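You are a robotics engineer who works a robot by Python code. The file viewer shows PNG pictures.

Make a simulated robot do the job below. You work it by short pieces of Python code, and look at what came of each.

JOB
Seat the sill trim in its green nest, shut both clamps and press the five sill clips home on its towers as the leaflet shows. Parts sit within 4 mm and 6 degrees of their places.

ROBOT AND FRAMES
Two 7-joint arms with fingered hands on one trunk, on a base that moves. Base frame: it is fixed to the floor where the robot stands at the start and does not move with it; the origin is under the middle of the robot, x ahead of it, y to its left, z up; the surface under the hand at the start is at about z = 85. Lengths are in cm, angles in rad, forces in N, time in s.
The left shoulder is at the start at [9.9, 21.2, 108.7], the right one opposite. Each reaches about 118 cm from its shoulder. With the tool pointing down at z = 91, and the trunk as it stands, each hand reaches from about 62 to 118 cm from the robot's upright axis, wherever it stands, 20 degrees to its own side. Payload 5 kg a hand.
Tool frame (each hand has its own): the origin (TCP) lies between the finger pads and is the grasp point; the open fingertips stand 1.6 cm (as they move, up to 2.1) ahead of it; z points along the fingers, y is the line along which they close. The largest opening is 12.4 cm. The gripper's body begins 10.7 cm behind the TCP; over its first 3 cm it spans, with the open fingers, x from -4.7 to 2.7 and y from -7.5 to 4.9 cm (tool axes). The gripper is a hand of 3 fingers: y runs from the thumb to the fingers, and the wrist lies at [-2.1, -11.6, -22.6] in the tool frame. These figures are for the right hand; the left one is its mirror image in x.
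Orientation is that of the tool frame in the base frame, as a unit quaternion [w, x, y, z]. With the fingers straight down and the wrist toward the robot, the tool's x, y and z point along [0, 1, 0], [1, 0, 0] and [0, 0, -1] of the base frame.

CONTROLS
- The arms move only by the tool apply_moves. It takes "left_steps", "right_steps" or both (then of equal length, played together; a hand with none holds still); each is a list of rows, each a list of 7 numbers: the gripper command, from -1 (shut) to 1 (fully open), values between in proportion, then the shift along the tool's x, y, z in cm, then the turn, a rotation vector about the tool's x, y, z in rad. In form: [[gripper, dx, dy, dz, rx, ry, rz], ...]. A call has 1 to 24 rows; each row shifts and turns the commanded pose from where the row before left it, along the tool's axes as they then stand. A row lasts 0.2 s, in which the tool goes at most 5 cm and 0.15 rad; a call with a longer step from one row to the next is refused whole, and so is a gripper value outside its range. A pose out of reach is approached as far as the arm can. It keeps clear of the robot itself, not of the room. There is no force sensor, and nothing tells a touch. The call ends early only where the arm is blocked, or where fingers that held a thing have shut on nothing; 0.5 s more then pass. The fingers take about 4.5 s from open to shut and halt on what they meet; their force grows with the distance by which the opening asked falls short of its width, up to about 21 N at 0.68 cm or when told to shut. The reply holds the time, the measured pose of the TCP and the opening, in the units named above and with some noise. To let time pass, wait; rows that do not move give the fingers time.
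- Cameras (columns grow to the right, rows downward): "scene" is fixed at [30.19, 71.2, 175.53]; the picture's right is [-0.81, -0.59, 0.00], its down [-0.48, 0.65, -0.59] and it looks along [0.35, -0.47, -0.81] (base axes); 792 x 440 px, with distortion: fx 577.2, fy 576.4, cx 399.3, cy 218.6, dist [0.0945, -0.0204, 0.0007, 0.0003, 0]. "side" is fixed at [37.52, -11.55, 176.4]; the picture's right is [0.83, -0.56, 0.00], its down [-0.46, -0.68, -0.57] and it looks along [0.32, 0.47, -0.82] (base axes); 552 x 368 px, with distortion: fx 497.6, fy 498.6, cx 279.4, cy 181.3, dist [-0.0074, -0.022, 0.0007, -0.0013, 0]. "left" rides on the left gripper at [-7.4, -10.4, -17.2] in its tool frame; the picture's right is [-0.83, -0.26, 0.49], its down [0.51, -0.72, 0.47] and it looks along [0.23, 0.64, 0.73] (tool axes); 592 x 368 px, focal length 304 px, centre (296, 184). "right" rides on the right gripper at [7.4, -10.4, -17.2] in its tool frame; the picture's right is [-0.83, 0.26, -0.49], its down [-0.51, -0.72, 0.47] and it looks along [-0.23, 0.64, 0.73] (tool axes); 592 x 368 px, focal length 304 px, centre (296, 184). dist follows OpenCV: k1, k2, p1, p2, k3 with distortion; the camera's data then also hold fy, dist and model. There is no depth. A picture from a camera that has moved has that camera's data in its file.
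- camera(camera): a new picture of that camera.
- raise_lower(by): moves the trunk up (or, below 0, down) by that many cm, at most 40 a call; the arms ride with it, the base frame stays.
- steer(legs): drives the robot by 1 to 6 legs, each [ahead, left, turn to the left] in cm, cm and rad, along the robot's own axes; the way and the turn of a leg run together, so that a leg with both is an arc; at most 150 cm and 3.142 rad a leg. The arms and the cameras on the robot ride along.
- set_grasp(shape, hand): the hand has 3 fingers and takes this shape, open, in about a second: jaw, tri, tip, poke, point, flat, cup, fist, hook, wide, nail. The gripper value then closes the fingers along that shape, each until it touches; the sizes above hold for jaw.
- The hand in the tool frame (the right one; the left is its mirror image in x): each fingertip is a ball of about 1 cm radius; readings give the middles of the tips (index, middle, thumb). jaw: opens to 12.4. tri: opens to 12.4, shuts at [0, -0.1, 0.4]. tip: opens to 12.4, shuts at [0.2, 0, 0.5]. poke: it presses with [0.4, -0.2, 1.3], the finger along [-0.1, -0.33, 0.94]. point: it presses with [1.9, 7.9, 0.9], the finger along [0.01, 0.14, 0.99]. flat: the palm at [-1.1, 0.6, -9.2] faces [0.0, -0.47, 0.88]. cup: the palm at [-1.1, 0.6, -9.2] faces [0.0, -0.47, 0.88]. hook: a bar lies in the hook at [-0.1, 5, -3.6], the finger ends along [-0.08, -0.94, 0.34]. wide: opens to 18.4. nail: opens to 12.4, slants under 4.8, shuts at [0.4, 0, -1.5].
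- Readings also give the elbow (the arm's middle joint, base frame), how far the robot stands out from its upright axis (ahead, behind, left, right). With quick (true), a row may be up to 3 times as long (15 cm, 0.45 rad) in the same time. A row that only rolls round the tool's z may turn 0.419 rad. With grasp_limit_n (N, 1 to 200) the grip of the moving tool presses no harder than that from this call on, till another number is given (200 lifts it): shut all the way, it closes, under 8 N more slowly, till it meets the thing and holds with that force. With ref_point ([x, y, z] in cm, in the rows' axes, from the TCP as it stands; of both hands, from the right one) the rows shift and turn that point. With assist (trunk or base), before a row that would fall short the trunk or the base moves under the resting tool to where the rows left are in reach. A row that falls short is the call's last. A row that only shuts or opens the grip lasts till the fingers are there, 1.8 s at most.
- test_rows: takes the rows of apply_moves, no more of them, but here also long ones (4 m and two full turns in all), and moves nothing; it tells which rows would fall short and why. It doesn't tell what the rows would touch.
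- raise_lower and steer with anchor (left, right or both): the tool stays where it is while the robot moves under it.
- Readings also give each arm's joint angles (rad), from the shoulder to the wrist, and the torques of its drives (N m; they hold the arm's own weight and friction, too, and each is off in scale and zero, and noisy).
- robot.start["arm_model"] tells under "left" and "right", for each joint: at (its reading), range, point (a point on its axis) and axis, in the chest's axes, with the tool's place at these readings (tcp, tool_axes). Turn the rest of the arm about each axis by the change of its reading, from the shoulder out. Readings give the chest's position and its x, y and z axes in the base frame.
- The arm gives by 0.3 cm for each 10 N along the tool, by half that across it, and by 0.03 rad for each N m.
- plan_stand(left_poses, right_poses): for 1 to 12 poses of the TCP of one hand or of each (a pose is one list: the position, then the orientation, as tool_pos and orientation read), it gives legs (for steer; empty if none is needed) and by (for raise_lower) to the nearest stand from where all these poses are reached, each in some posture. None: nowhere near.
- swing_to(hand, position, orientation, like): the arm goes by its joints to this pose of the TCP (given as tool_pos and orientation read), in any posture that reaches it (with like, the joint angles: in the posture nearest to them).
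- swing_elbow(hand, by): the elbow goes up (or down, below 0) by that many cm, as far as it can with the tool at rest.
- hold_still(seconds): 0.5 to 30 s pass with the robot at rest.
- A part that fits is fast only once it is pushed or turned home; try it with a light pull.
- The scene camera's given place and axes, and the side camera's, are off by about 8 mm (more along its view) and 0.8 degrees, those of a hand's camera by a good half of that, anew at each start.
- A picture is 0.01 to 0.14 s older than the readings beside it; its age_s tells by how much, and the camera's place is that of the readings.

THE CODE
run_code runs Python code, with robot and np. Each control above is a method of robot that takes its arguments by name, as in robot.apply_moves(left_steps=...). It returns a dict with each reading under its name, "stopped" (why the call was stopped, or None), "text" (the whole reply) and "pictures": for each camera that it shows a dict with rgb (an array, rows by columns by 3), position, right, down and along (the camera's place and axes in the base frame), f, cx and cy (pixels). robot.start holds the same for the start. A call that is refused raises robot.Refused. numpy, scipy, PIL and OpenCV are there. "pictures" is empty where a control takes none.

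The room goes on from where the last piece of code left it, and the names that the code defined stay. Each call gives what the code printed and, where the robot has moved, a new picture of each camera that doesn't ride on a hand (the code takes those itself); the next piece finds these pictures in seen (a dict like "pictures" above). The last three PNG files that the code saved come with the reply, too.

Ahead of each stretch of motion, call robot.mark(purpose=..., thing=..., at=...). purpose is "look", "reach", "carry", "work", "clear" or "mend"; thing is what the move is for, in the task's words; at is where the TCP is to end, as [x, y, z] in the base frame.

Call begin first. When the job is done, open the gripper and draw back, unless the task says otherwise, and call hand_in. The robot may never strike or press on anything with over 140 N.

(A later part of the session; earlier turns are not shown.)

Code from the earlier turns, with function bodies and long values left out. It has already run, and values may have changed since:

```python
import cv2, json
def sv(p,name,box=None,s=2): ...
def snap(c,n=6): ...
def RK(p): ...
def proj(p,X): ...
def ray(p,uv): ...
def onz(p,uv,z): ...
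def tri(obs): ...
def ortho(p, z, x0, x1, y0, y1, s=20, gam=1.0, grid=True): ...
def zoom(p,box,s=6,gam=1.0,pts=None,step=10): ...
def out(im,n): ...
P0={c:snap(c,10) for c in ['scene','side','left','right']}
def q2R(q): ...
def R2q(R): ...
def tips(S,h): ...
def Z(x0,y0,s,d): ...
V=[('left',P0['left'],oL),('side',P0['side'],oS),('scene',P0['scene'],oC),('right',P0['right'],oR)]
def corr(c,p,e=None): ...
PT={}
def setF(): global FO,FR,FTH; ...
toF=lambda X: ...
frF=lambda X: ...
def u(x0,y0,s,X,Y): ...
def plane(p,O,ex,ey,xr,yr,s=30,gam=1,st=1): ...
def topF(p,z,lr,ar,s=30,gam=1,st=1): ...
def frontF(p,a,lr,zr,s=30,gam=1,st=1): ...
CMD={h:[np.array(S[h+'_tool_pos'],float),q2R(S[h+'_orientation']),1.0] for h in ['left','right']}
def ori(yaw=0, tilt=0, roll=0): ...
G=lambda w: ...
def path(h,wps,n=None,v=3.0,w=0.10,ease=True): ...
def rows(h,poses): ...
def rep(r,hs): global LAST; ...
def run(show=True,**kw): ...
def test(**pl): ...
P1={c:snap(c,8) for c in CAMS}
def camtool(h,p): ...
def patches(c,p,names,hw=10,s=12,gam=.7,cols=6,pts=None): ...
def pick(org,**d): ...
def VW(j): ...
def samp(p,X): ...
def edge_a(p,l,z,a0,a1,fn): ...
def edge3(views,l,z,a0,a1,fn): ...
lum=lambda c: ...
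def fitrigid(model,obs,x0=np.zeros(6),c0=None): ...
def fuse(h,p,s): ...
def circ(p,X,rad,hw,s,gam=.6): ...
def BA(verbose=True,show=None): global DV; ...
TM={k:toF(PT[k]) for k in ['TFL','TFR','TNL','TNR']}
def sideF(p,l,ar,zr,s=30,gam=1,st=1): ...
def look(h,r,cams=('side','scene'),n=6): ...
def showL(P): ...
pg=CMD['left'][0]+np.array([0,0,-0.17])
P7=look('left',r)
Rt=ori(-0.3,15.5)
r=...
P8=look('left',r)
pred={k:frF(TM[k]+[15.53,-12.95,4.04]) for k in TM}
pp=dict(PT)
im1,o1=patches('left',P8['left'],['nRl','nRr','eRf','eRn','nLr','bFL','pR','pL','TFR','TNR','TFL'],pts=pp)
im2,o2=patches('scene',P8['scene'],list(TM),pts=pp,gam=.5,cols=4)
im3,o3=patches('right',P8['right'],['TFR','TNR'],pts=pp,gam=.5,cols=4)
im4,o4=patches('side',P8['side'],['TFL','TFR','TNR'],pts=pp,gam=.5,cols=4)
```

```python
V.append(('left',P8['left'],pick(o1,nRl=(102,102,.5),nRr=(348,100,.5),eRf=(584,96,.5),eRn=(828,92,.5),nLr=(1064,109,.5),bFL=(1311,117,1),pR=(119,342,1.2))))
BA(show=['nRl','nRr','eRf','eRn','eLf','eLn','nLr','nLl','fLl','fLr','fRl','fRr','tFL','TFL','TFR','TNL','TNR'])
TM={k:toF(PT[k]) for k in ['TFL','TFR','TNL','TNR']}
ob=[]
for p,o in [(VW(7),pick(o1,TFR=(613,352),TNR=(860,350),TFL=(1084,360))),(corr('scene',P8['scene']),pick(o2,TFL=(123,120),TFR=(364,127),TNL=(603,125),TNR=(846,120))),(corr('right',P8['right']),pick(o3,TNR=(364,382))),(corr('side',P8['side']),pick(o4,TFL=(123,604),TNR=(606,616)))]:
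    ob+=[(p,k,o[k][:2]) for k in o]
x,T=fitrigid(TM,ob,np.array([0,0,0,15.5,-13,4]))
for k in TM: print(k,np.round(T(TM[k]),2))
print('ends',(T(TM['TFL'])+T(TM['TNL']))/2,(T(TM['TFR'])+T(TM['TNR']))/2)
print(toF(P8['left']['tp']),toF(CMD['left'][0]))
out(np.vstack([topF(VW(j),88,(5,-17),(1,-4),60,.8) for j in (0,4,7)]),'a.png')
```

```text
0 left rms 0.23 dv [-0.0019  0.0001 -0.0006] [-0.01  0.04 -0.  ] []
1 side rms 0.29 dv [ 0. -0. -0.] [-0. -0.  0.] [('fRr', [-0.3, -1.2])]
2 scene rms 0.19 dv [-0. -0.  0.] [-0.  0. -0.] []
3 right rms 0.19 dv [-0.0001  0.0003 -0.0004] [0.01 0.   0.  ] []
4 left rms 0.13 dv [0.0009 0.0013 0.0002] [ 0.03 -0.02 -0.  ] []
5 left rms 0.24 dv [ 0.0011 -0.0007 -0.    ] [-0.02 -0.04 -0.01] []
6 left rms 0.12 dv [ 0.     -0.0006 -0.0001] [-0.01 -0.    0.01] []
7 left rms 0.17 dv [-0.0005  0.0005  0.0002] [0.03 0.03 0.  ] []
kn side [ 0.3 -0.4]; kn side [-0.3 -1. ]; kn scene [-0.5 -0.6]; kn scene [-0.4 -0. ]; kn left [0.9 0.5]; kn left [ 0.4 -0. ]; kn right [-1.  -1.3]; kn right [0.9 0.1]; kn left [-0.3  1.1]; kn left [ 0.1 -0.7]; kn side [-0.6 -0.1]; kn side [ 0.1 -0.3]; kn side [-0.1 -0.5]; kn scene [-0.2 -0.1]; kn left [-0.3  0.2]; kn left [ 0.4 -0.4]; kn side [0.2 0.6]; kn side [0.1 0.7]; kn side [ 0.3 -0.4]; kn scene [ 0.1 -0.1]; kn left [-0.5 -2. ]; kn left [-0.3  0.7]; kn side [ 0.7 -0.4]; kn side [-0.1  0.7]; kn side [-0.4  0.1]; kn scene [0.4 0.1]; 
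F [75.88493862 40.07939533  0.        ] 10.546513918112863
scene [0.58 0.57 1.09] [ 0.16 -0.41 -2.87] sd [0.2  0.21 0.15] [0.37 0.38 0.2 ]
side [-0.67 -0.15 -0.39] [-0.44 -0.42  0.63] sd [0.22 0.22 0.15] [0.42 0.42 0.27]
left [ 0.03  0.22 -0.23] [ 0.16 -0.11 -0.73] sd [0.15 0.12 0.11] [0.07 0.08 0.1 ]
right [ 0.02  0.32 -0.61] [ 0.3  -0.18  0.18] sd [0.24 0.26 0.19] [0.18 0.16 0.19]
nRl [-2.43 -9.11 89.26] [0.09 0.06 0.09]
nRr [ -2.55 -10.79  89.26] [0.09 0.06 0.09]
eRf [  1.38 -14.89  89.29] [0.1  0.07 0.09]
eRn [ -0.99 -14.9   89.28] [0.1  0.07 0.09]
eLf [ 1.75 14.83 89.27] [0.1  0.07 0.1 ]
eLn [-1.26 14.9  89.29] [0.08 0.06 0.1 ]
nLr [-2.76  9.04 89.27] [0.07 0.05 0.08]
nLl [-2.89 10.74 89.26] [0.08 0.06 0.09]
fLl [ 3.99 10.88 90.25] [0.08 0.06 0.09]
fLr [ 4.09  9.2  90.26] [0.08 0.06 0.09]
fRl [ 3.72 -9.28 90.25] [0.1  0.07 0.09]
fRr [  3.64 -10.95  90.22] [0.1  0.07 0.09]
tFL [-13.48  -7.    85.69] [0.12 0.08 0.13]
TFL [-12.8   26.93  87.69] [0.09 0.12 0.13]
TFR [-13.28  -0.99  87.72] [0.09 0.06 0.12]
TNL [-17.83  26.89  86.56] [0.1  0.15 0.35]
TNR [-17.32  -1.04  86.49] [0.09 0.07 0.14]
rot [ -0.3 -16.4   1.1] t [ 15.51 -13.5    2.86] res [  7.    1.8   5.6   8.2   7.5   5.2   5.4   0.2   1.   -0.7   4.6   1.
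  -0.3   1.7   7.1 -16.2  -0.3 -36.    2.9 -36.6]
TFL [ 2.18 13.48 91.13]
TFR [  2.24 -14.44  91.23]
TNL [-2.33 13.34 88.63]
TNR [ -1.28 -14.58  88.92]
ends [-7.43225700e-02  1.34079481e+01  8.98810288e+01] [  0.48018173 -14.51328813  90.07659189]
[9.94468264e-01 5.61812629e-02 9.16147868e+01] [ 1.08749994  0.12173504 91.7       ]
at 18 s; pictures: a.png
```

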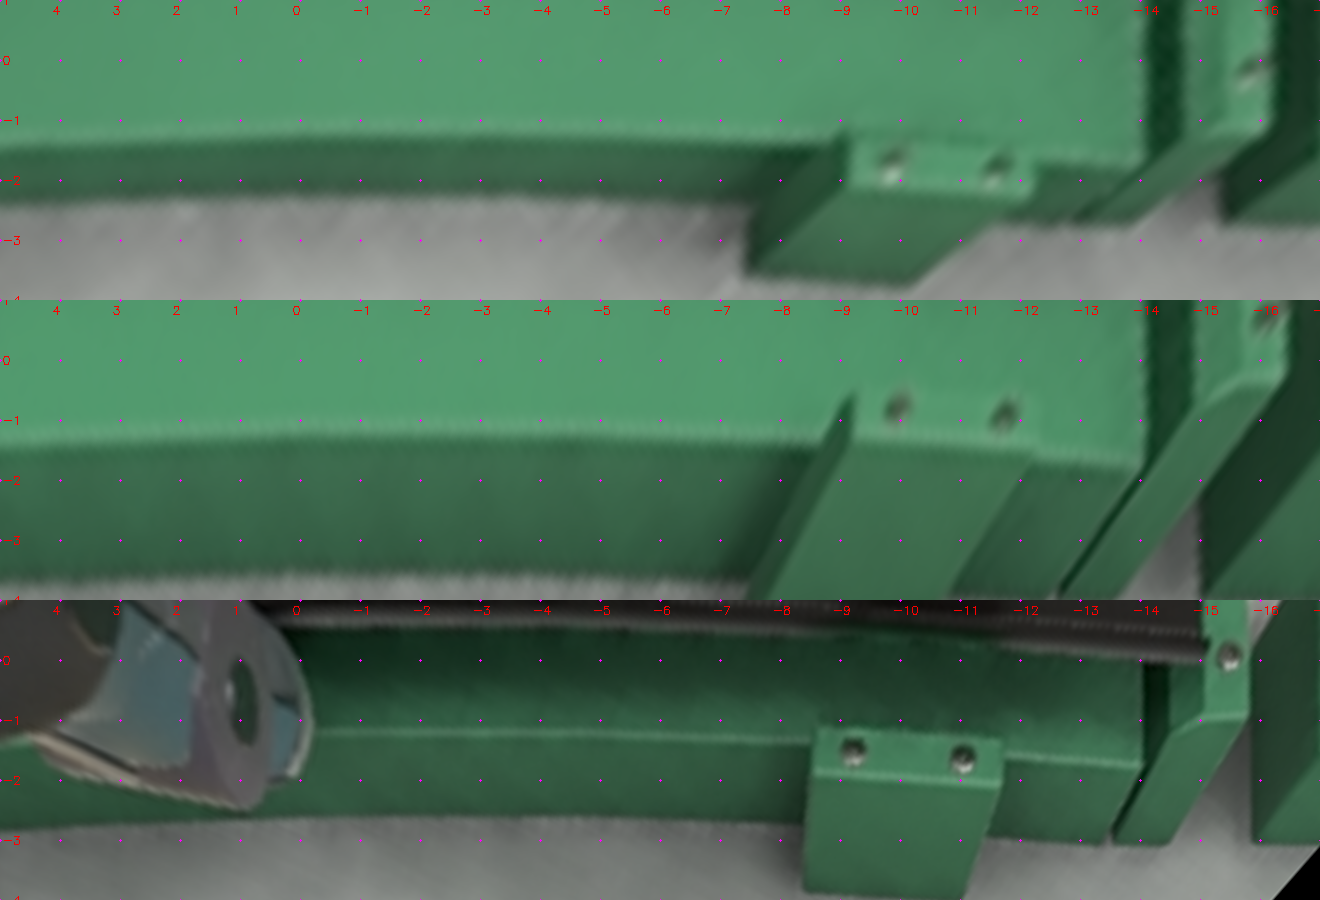

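```python
ob=[]
for p,o in [(VW(7),pick(o1,TFR=(613,352),TNR=(860,350),TFL=(1084,360))),(corr('scene',P8['scene']),pick(o2,TFL=(123,120),TFR=(364,127),TNL=(603,125),TNR=(846,120))),(corr('right',P8['right']),pick(o3,TNR=(364,382-240))),(corr('side',P8['side']),pick(o4,TFL=(123,604-480),TNR=(606,616-480)))]:
    ob+=[(p,k,o[k][:2]) for k in o]
np.set_printoptions(suppress=True)
x,T=fitrigid(TM,ob,np.array([0,0,0,15.5,-13,4]))
for k in TM: print(k,np.round(T(TM[k]),2))
print('ends',(T(TM['TFL'])+T(TM['TNL']))/2,(T(TM['TFR'])+T(TM['TNR']))/2)
```

```text
rot [-0.2 -0.7 -0.1] t [ 15.44 -13.02   3.99] res [-0.4 -0.   0.1  0.7  0.2 -0.4  0.5 -0.1 -0.  -0.6  0.7 -0.8  0.5 -0.2
 -0.1 -0.8 -0.2  0.3 -0.2 -0.4]
TFL [ 2.66 13.91 91.67]
TFR [  2.13 -14.01  91.77]
TNL [-2.36 13.88 90.48]
TNR [ -1.89 -14.06  90.5 ]
ends [ 0.15029082 13.89215999 91.07437339] [  0.1217454  -14.03518074  91.13744944]
at 18 s; pictures: none, as the robot has not moved
```

```python
p0=toF(CMD['left'][0])
r=run(left=path('left',[(frF(p0+[0.08,0.07,-0.7]),None,None),(frF(p0+[0.08,0.07,-2.12]),None,None)],n=7))
P9=look('left',r); showL(P9)
```

```text
t 19.7 stopped None
left F [ 0.99 -0.01 89.66] err(F) [-0.18 -0.2   0.08] rot [-0.002  0.003  0.001] gap 4.33 tips [[-0.95, 3.09, 0.48], [1.59, 3.21, 0.5], [0.02, -3.42, 0.37]]
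  q [1.145, 0.93, -0.208, 2.079, 0.595, -1.449, 0.658] tq [35.02, 26.01, 18.04, 7.81, -0.95, 1.36, 0.1]
tcp [ 0.99  0.12 89.67] cmd [ 1.17  0.19 89.58] tips [[4.09, -0.85, 90.04], [4.23, 1.69, 90.05], [-2.2, 0.17, 88.4]]
at 20 s; pictures: scene, side, a.png, b.png
```

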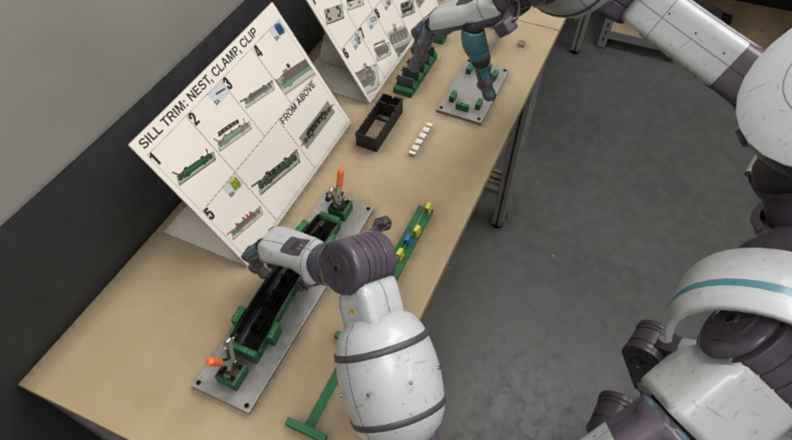

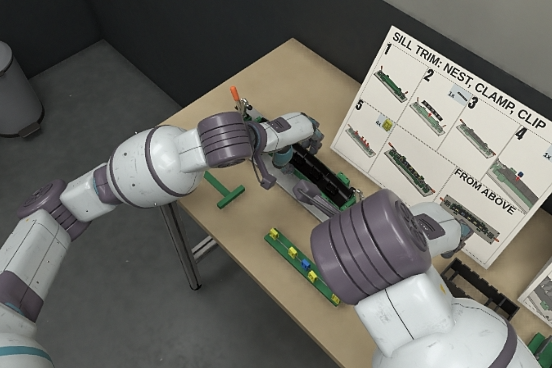

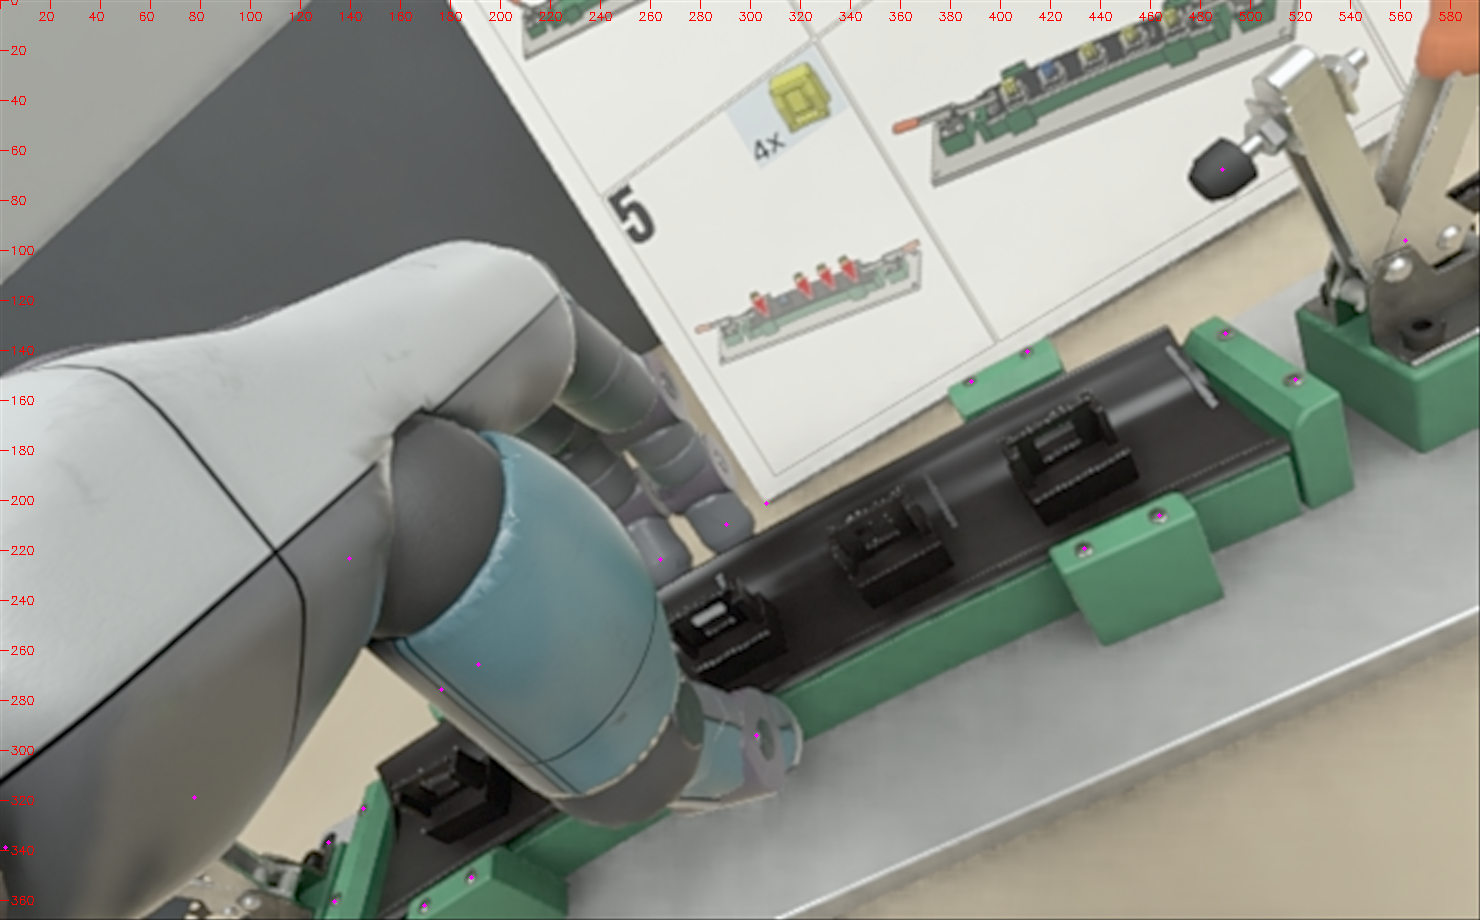

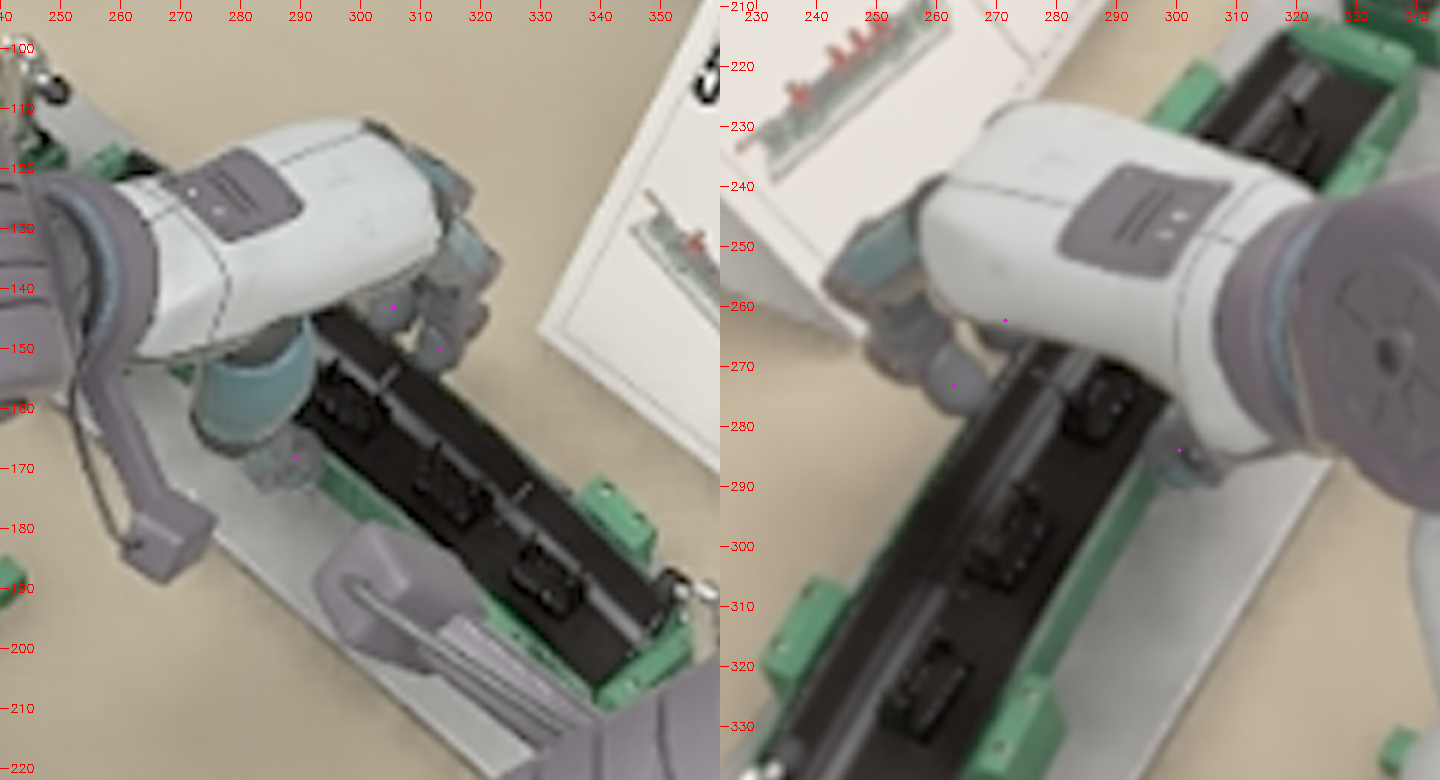

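```python
p0=toF(CMD['left'][0])
robot.mark(purpose='clear',thing='sill trim',at=frF([0.3,6,99]).round(1).tolist())
ps=[(frF(p0+[0,0,-0.1]),Rt,CMD['left'][2]),(frF(p0+[0,0,-0.1]),Rt,G(5.8))]
c=CMD['left']; CMD['left']=list(ps[-1]); ps+=path('left',[(frF(p0+[0,0.1,3]),None,None),(frF([0.3,6,99]),ori(0,8),None)],v=2); CMD['left']=c
r=run(left=ps)
P10=look('left',r); showL(P10)
```

```text
t 22.9 stopped None
left F [ 0.09  6.01 98.99] err(F) [-0.21  0.01 -0.01] rot [ 0.005 -0.003  0.004] gap 5.84 tips [[-0.85, 3.94, 0.5], [1.55, 3.86, 0.56], [0.14, -4.09, 0.39]]
  q [1.354, 0.988, -0.166, 1.965, 0.836, -1.66, 0.541] tq [38.11, 25.0, 17.31, 6.01, -0.83, 1.29, 0.12]
tcp [ 0.16  5.98 98.98] cmd [ 0.3  6.  99. ] tips [[4.12, 5.12, 99.02], [4.06, 7.52, 98.94], [-3.84, 6.13, 98.03]]
at 23 s; pictures: scene, side, a.png, b.png
```

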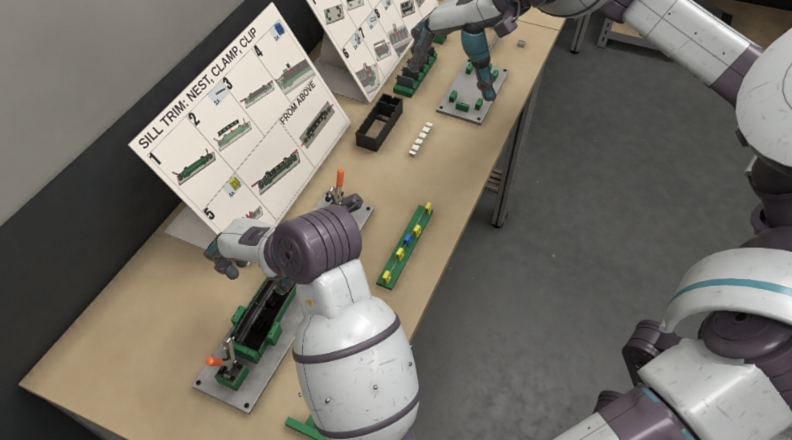

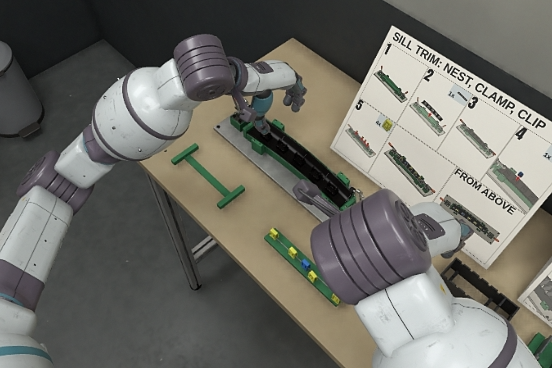

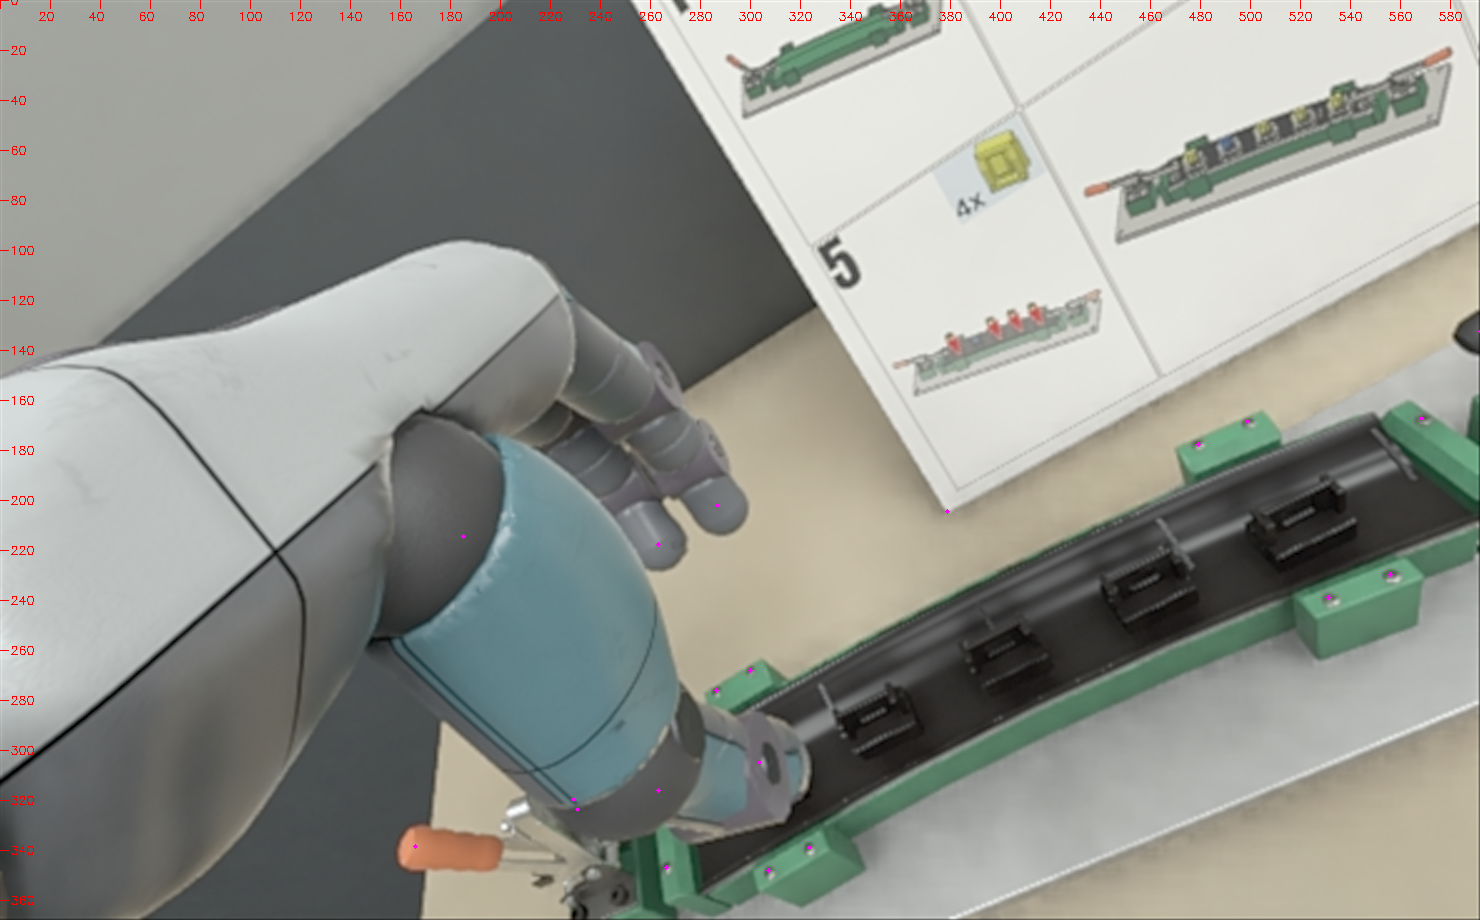

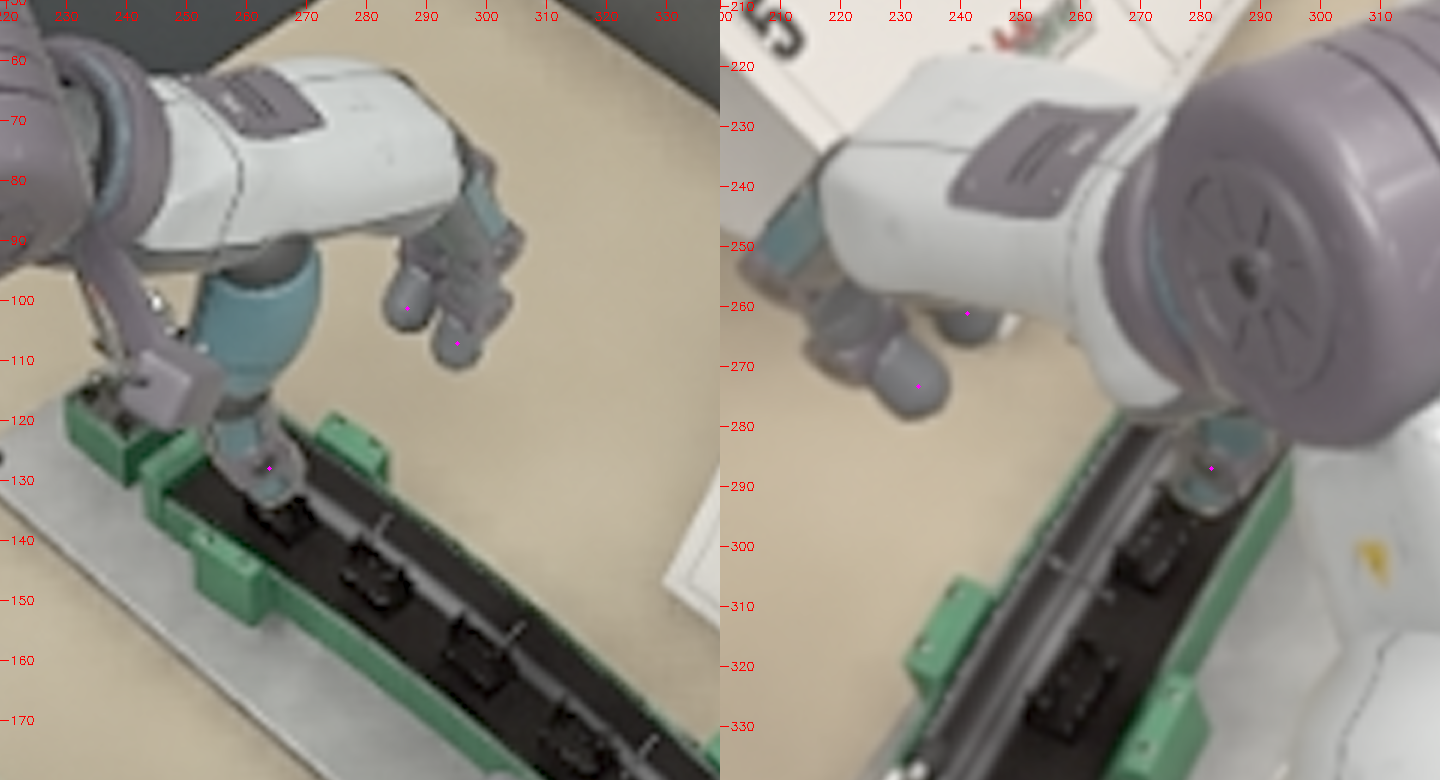

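```python
P10['right']=dict(P0['right']); P10['right'].update({k:v for k,v in snap('right').items() if k in('rgb','f32')})
SCREWS=['nLl','nLr','nRl','nRr','fLl','fLr','fRl','fRr','eLf','eLn','eRf','eRn']
def findscrews(c,p,names=SCREWS,rad=0.36):
    # screw heads: the not-green disc on each green block, found in a top view at the head's height
    q=corr(c,p); o={}; g=np.arange(-.6,.601,.02); xx,yy=np.meshgrid(g,g); rr=np.hypot(xx,yy)
    k=np.where(rr<.17,1/(rr<.17).sum(),0)-np.where((rr>.23)&(rr<.30),1/((rr>.23)&(rr<.30)).sum(),0); k=k[14:-14,14:-14]
    for n in names:
        uv=proj(q,PT[n])[0]
        if not(5<uv[0]<p['rgb'].shape[1]-5 and 5<uv[1]<p['rgb'].shape[0]-5): continue
        v=samp(q,PT[n]+np.c_[xx.ravel(),yy.ravel(),0*xx.ravel()]).reshape(len(g),len(g),3)
        gr=v[...,1]-(v[...,0]*.7+v[...,2]*.3); ref=np.percentile(gr[rr<.45],80)
        if ref<20: continue
        sc=cv2.filter2D(1-gr/ref,-1,k); sc[rr>.25]=-9; i=np.unravel_index(sc.argmax(),sc.shape)
        if sc[i]>0.35 and rr[i]<.23: o[n]=np.r_[proj(q,PT[n]+[xx[i],yy[i],0])[0],.5]
    return o
for p_ in (P9,P10):
    o=findscrews('left',p_['left']); print({k:np.round(v[:2]-proj(corr('left',p_['left']),PT[k])[0],1).tolist() for k,v in o.items()}); V.append(('left',p_['left'],o))
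print({k:np.round(v[:2]-V[7][2][k][:2],1).tolist() for k,v in findscrews('left',P8['left']).items() if k in V[7][2]})
BA(show=SCREWS+['hL','hR'])
out(np.vstack([topF(VW(9),89.5,(16,-16),(5,-4),44,.5),topF(corr('side',P10['side']),89.5,(16,-16),(5,-4),44,.5),topF(corr('right',P10['right']),89.5,(16,-16),(5,-4),44,.5)]),'a.png')
out(np.hstack([frontF(VW(j),-0.6,(-14,-22),(98,86),60,.7) for j in (7,8,3)]),'b.png')
```

```text
{'nLl': [0.0, 0.0], 'nLr': [0.0, 0.0], 'nRl': [-0.2, 0.4], 'nRr': [-0.2, 0.4], 'fRr': [-0.2, 0.3], 'eLn': [0.4, -0.6], 'eRf': [-0.7, 0.8], 'eRn': [-0.8, 0.3]}
{'nLl': [0.5, 1.2], 'nLr': [0.3, 0.7], 'nRl': [0.9, 0.8], 'nRr': [0.9, 1.1], 'fRr': [1.2, 1.2], 'eRf': [0.5, 1.0]}
{'nLr': [0.1, 0.2], 'nRl': [0.4, 0.0], 'nRr': [0.3, -0.0], 'eRf': [-0.2, 0.1], 'eRn': [0.2, -0.2]}
0 left rms 0.23 dv [-0.002   0.0003 -0.0004] [-0.    0.04 -0.  ] []
1 side rms 0.29 dv [ 0. -0. -0.] [-0. -0.  0.] [('fRr', [-0.3, -1.1])]
2 scene rms 0.20 dv [-0. -0.  0.] [-0. -0. -0.] []
3 right rms 0.19 dv [-0.0001  0.0002 -0.0004] [0. 0. 0.] []
4 left rms 0.14 dv [0.0008 0.0013 0.0004] [ 0.04 -0.02 -0.  ] []
5 left rms 0.24 dv [ 0.001  -0.0006 -0.    ] [-0.02 -0.03 -0.01] []
6 left rms 0.12 dv [-0.0001 -0.0006 -0.0001] [-0.01  0.    0.01] []
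7 left rms 0.20 dv [-0.0007  0.0004  0.0004] [0.03 0.05 0.01] []
8 left rms 0.12 dv [-0.0001  0.0002 -0.0002] [ 0.   -0.   -0.03] []
9 left rms 0.17 dv [ 0.0007 -0.0006 -0.0004] [-0.02 -0.03  0.02] []
kn side [ 0.3 -0.4]; kn side [-0.3 -1.1]; kn scene [-0.4 -0.6]; kn scene [-0.4 -0.1]; kn left [0.9 0.6]; kn left [0.5 0.1]; kn right [-0.8 -1.4]; kn right [1.1 0.1]; kn left [-0.3  1.2]; kn left [ 0.1 -0.7]; kn side [-0.6 -0.1]; kn side [ 0.1 -0.3]; kn side [-0.1 -0.5]; kn scene [-0.2 -0.1]; kn left [-0.3  0.3]; kn left [ 0.4 -0.3]; kn side [0.2 0.6]; kn side [0.1 0.7]; kn side [ 0.3 -0.4]; kn scene [ 0.1 -0. ]; kn left [-0.4 -1.9]; kn left [-0.3  0.8]; kn side [ 0.7 -0.4]; kn side [-0.1  0.7]; kn side [-0.3  0.1]; kn scene [0.4 0.1]; 
F [75.86894349 40.0817293   0.        ] 10.53912522397742
scene [0.56 0.59 1.09] [ 0.13 -0.44 -2.84] sd [0.2  0.21 0.14] [0.36 0.38 0.19]
side [-0.66 -0.17 -0.39] [-0.43 -0.41  0.68] sd [0.22 0.22 0.14] [0.42 0.41 0.25]
left [ 0.02  0.2  -0.23] [ 0.16 -0.13 -0.74] sd [0.13 0.11 0.1 ] [0.06 0.07 0.1 ]
right [ 0.02  0.3  -0.62] [ 0.29 -0.18  0.19] sd [0.23 0.25 0.18] [0.18 0.16 0.19]
nLl [-2.9  10.73 89.26] [0.07 0.05 0.08]
nLr [-2.75  9.03 89.27] [0.06 0.05 0.08]
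nRl [-2.43 -9.11 89.26] [0.08 0.06 0.08]
nRr [ -2.55 -10.79  89.26] [0.08 0.06 0.08]
fLl [ 3.99 10.88 90.26] [0.08 0.06 0.08]
fLr [ 4.09  9.19 90.26] [0.08 0.06 0.08]
fRl [ 3.71 -9.28 90.25] [0.09 0.06 0.09]
fRr [  3.62 -10.95  90.22] [0.09 0.06 0.08]
eLf [ 1.75 14.83 89.27] [0.09 0.07 0.09]
eLn [-1.23 14.88 89.28] [0.07 0.06 0.08]
eRf [  1.39 -14.88  89.29] [0.09 0.06 0.09]
eRn [ -0.98 -14.89  89.28] [0.09 0.06 0.09]
hL [-0.11 20.3  96.4 ] [0.11 0.08 0.13]
hR [ -0.06 -20.39  96.41] [0.12 0.09 0.12]
at 23 s; pictures: a.png, b.png
```

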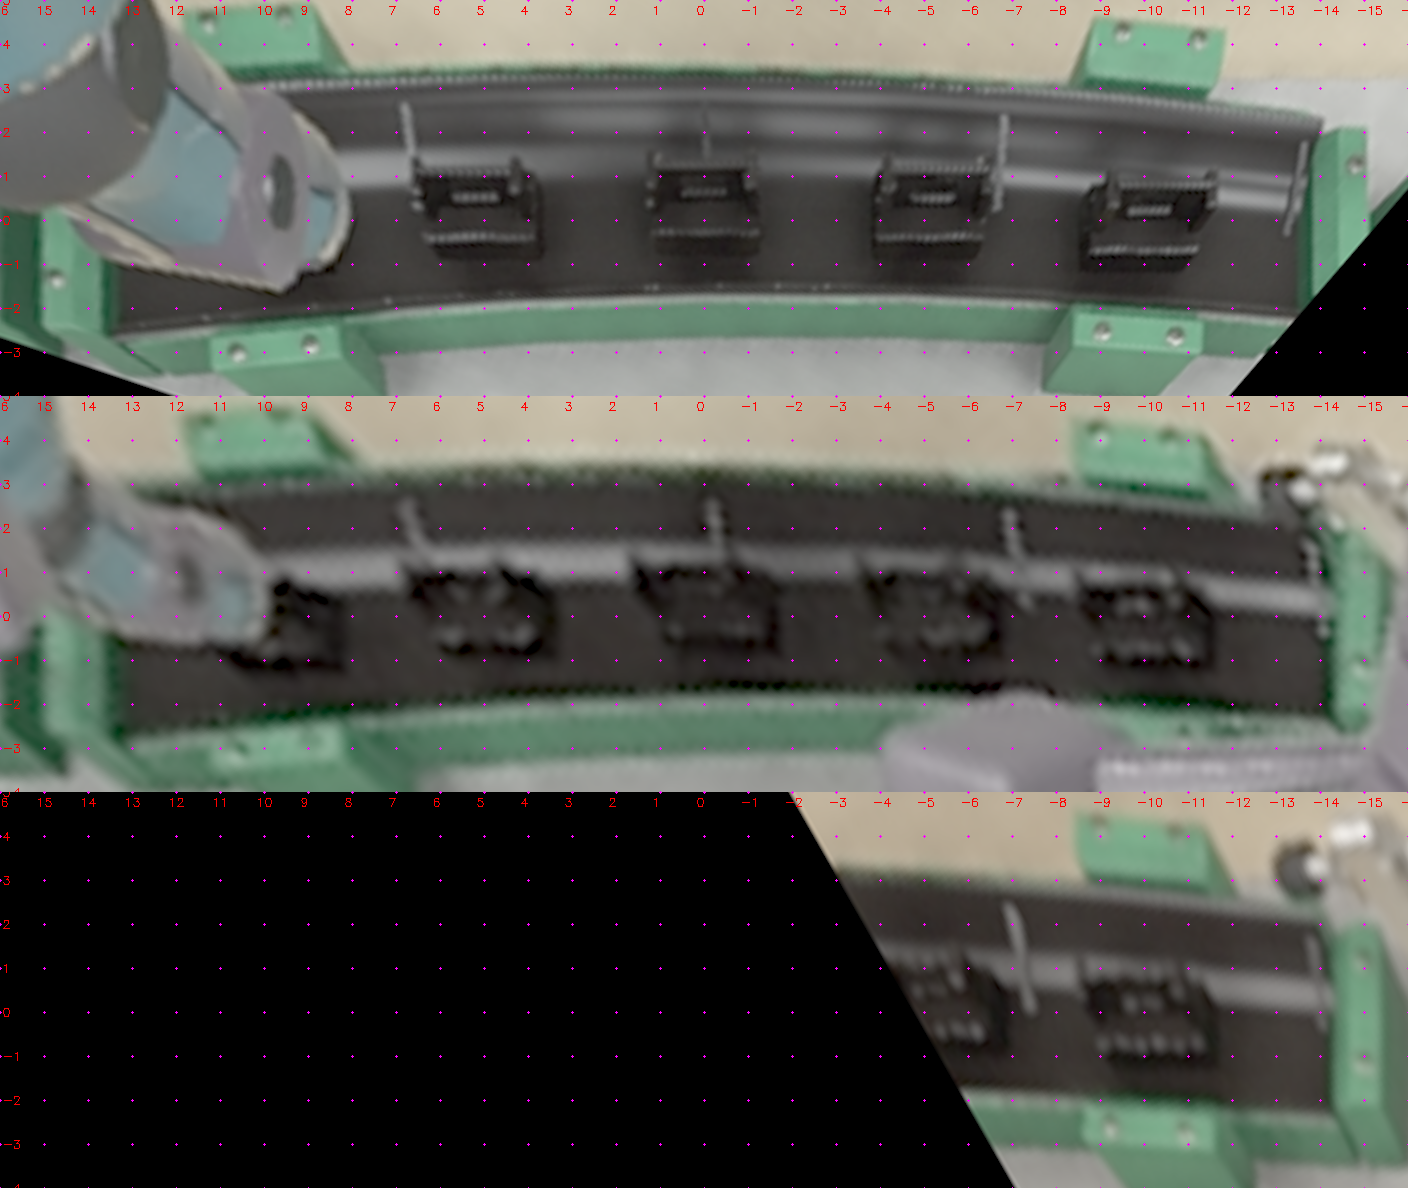

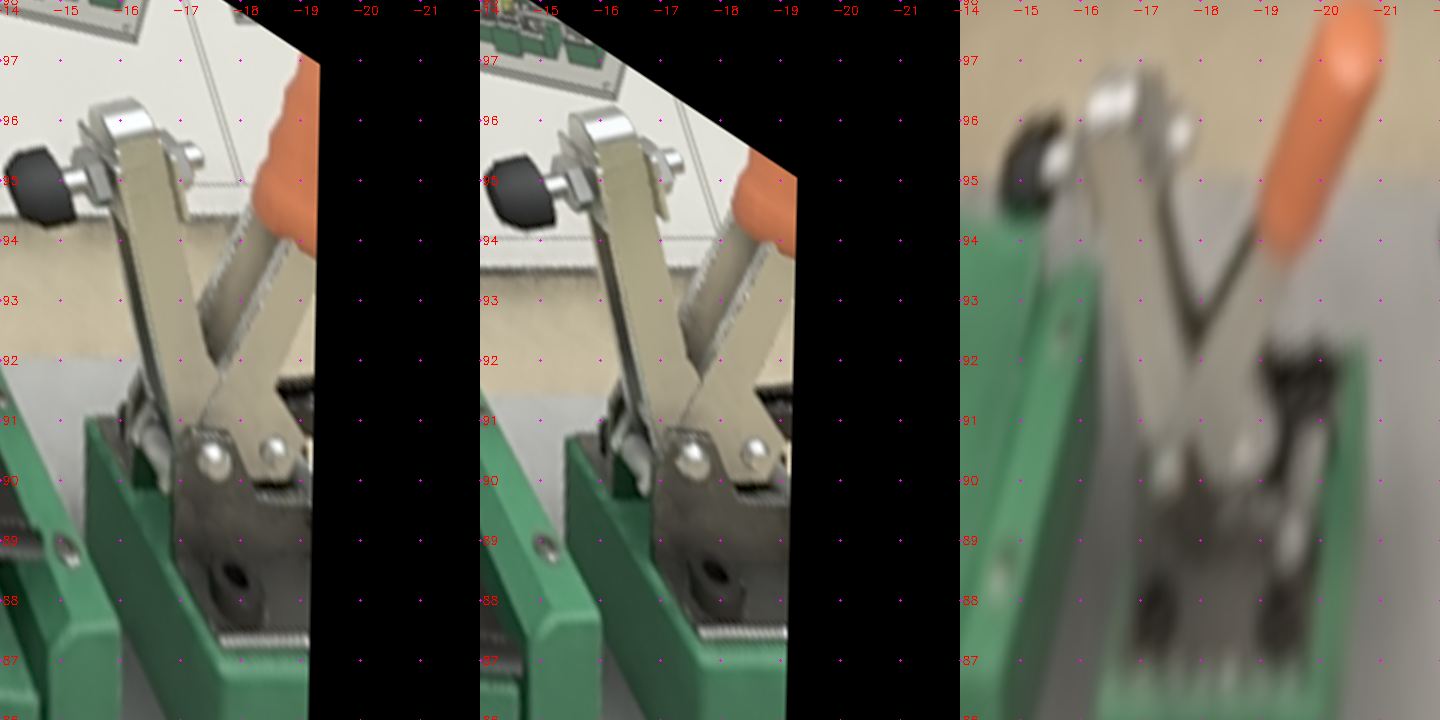

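```python
ex=PT['lBR']-PT['lBL']; ex/=np.linalg.norm(ex); ey=PT['lTL']-PT['lBL']; ey/=np.linalg.norm(ey)
a=plane(VW(7),PT['lBL'],ex,ey,(10,27),(10,3),82,1,100); b=plane(VW(3),PT['lBL'],ex,ey,(25,42),(10,3),82,1,100); c=plane(corr('scene',P1['scene']),PT['lBL'],ex,ey,(0,42.5),(30,12),32.8,1,100)
w=min(a.shape[1],c.shape[1]); out(np.vstack([a[:,:w],b[:,:w],c[:,:w]]),'a.png')
out(np.vstack([topF(VW(j),87.0,(-5,-29),(-12.5,-17.5),60,1) for j in (1,2,3)]),'b.png')
out(np.hstack([zoom(P1['left'],(560,155,592,205),14),zoom(P0['right'],(30,255,90,305),14)]),'c.png')
```

```text
at 23 s; pictures: a.png, b.png, c.png
```

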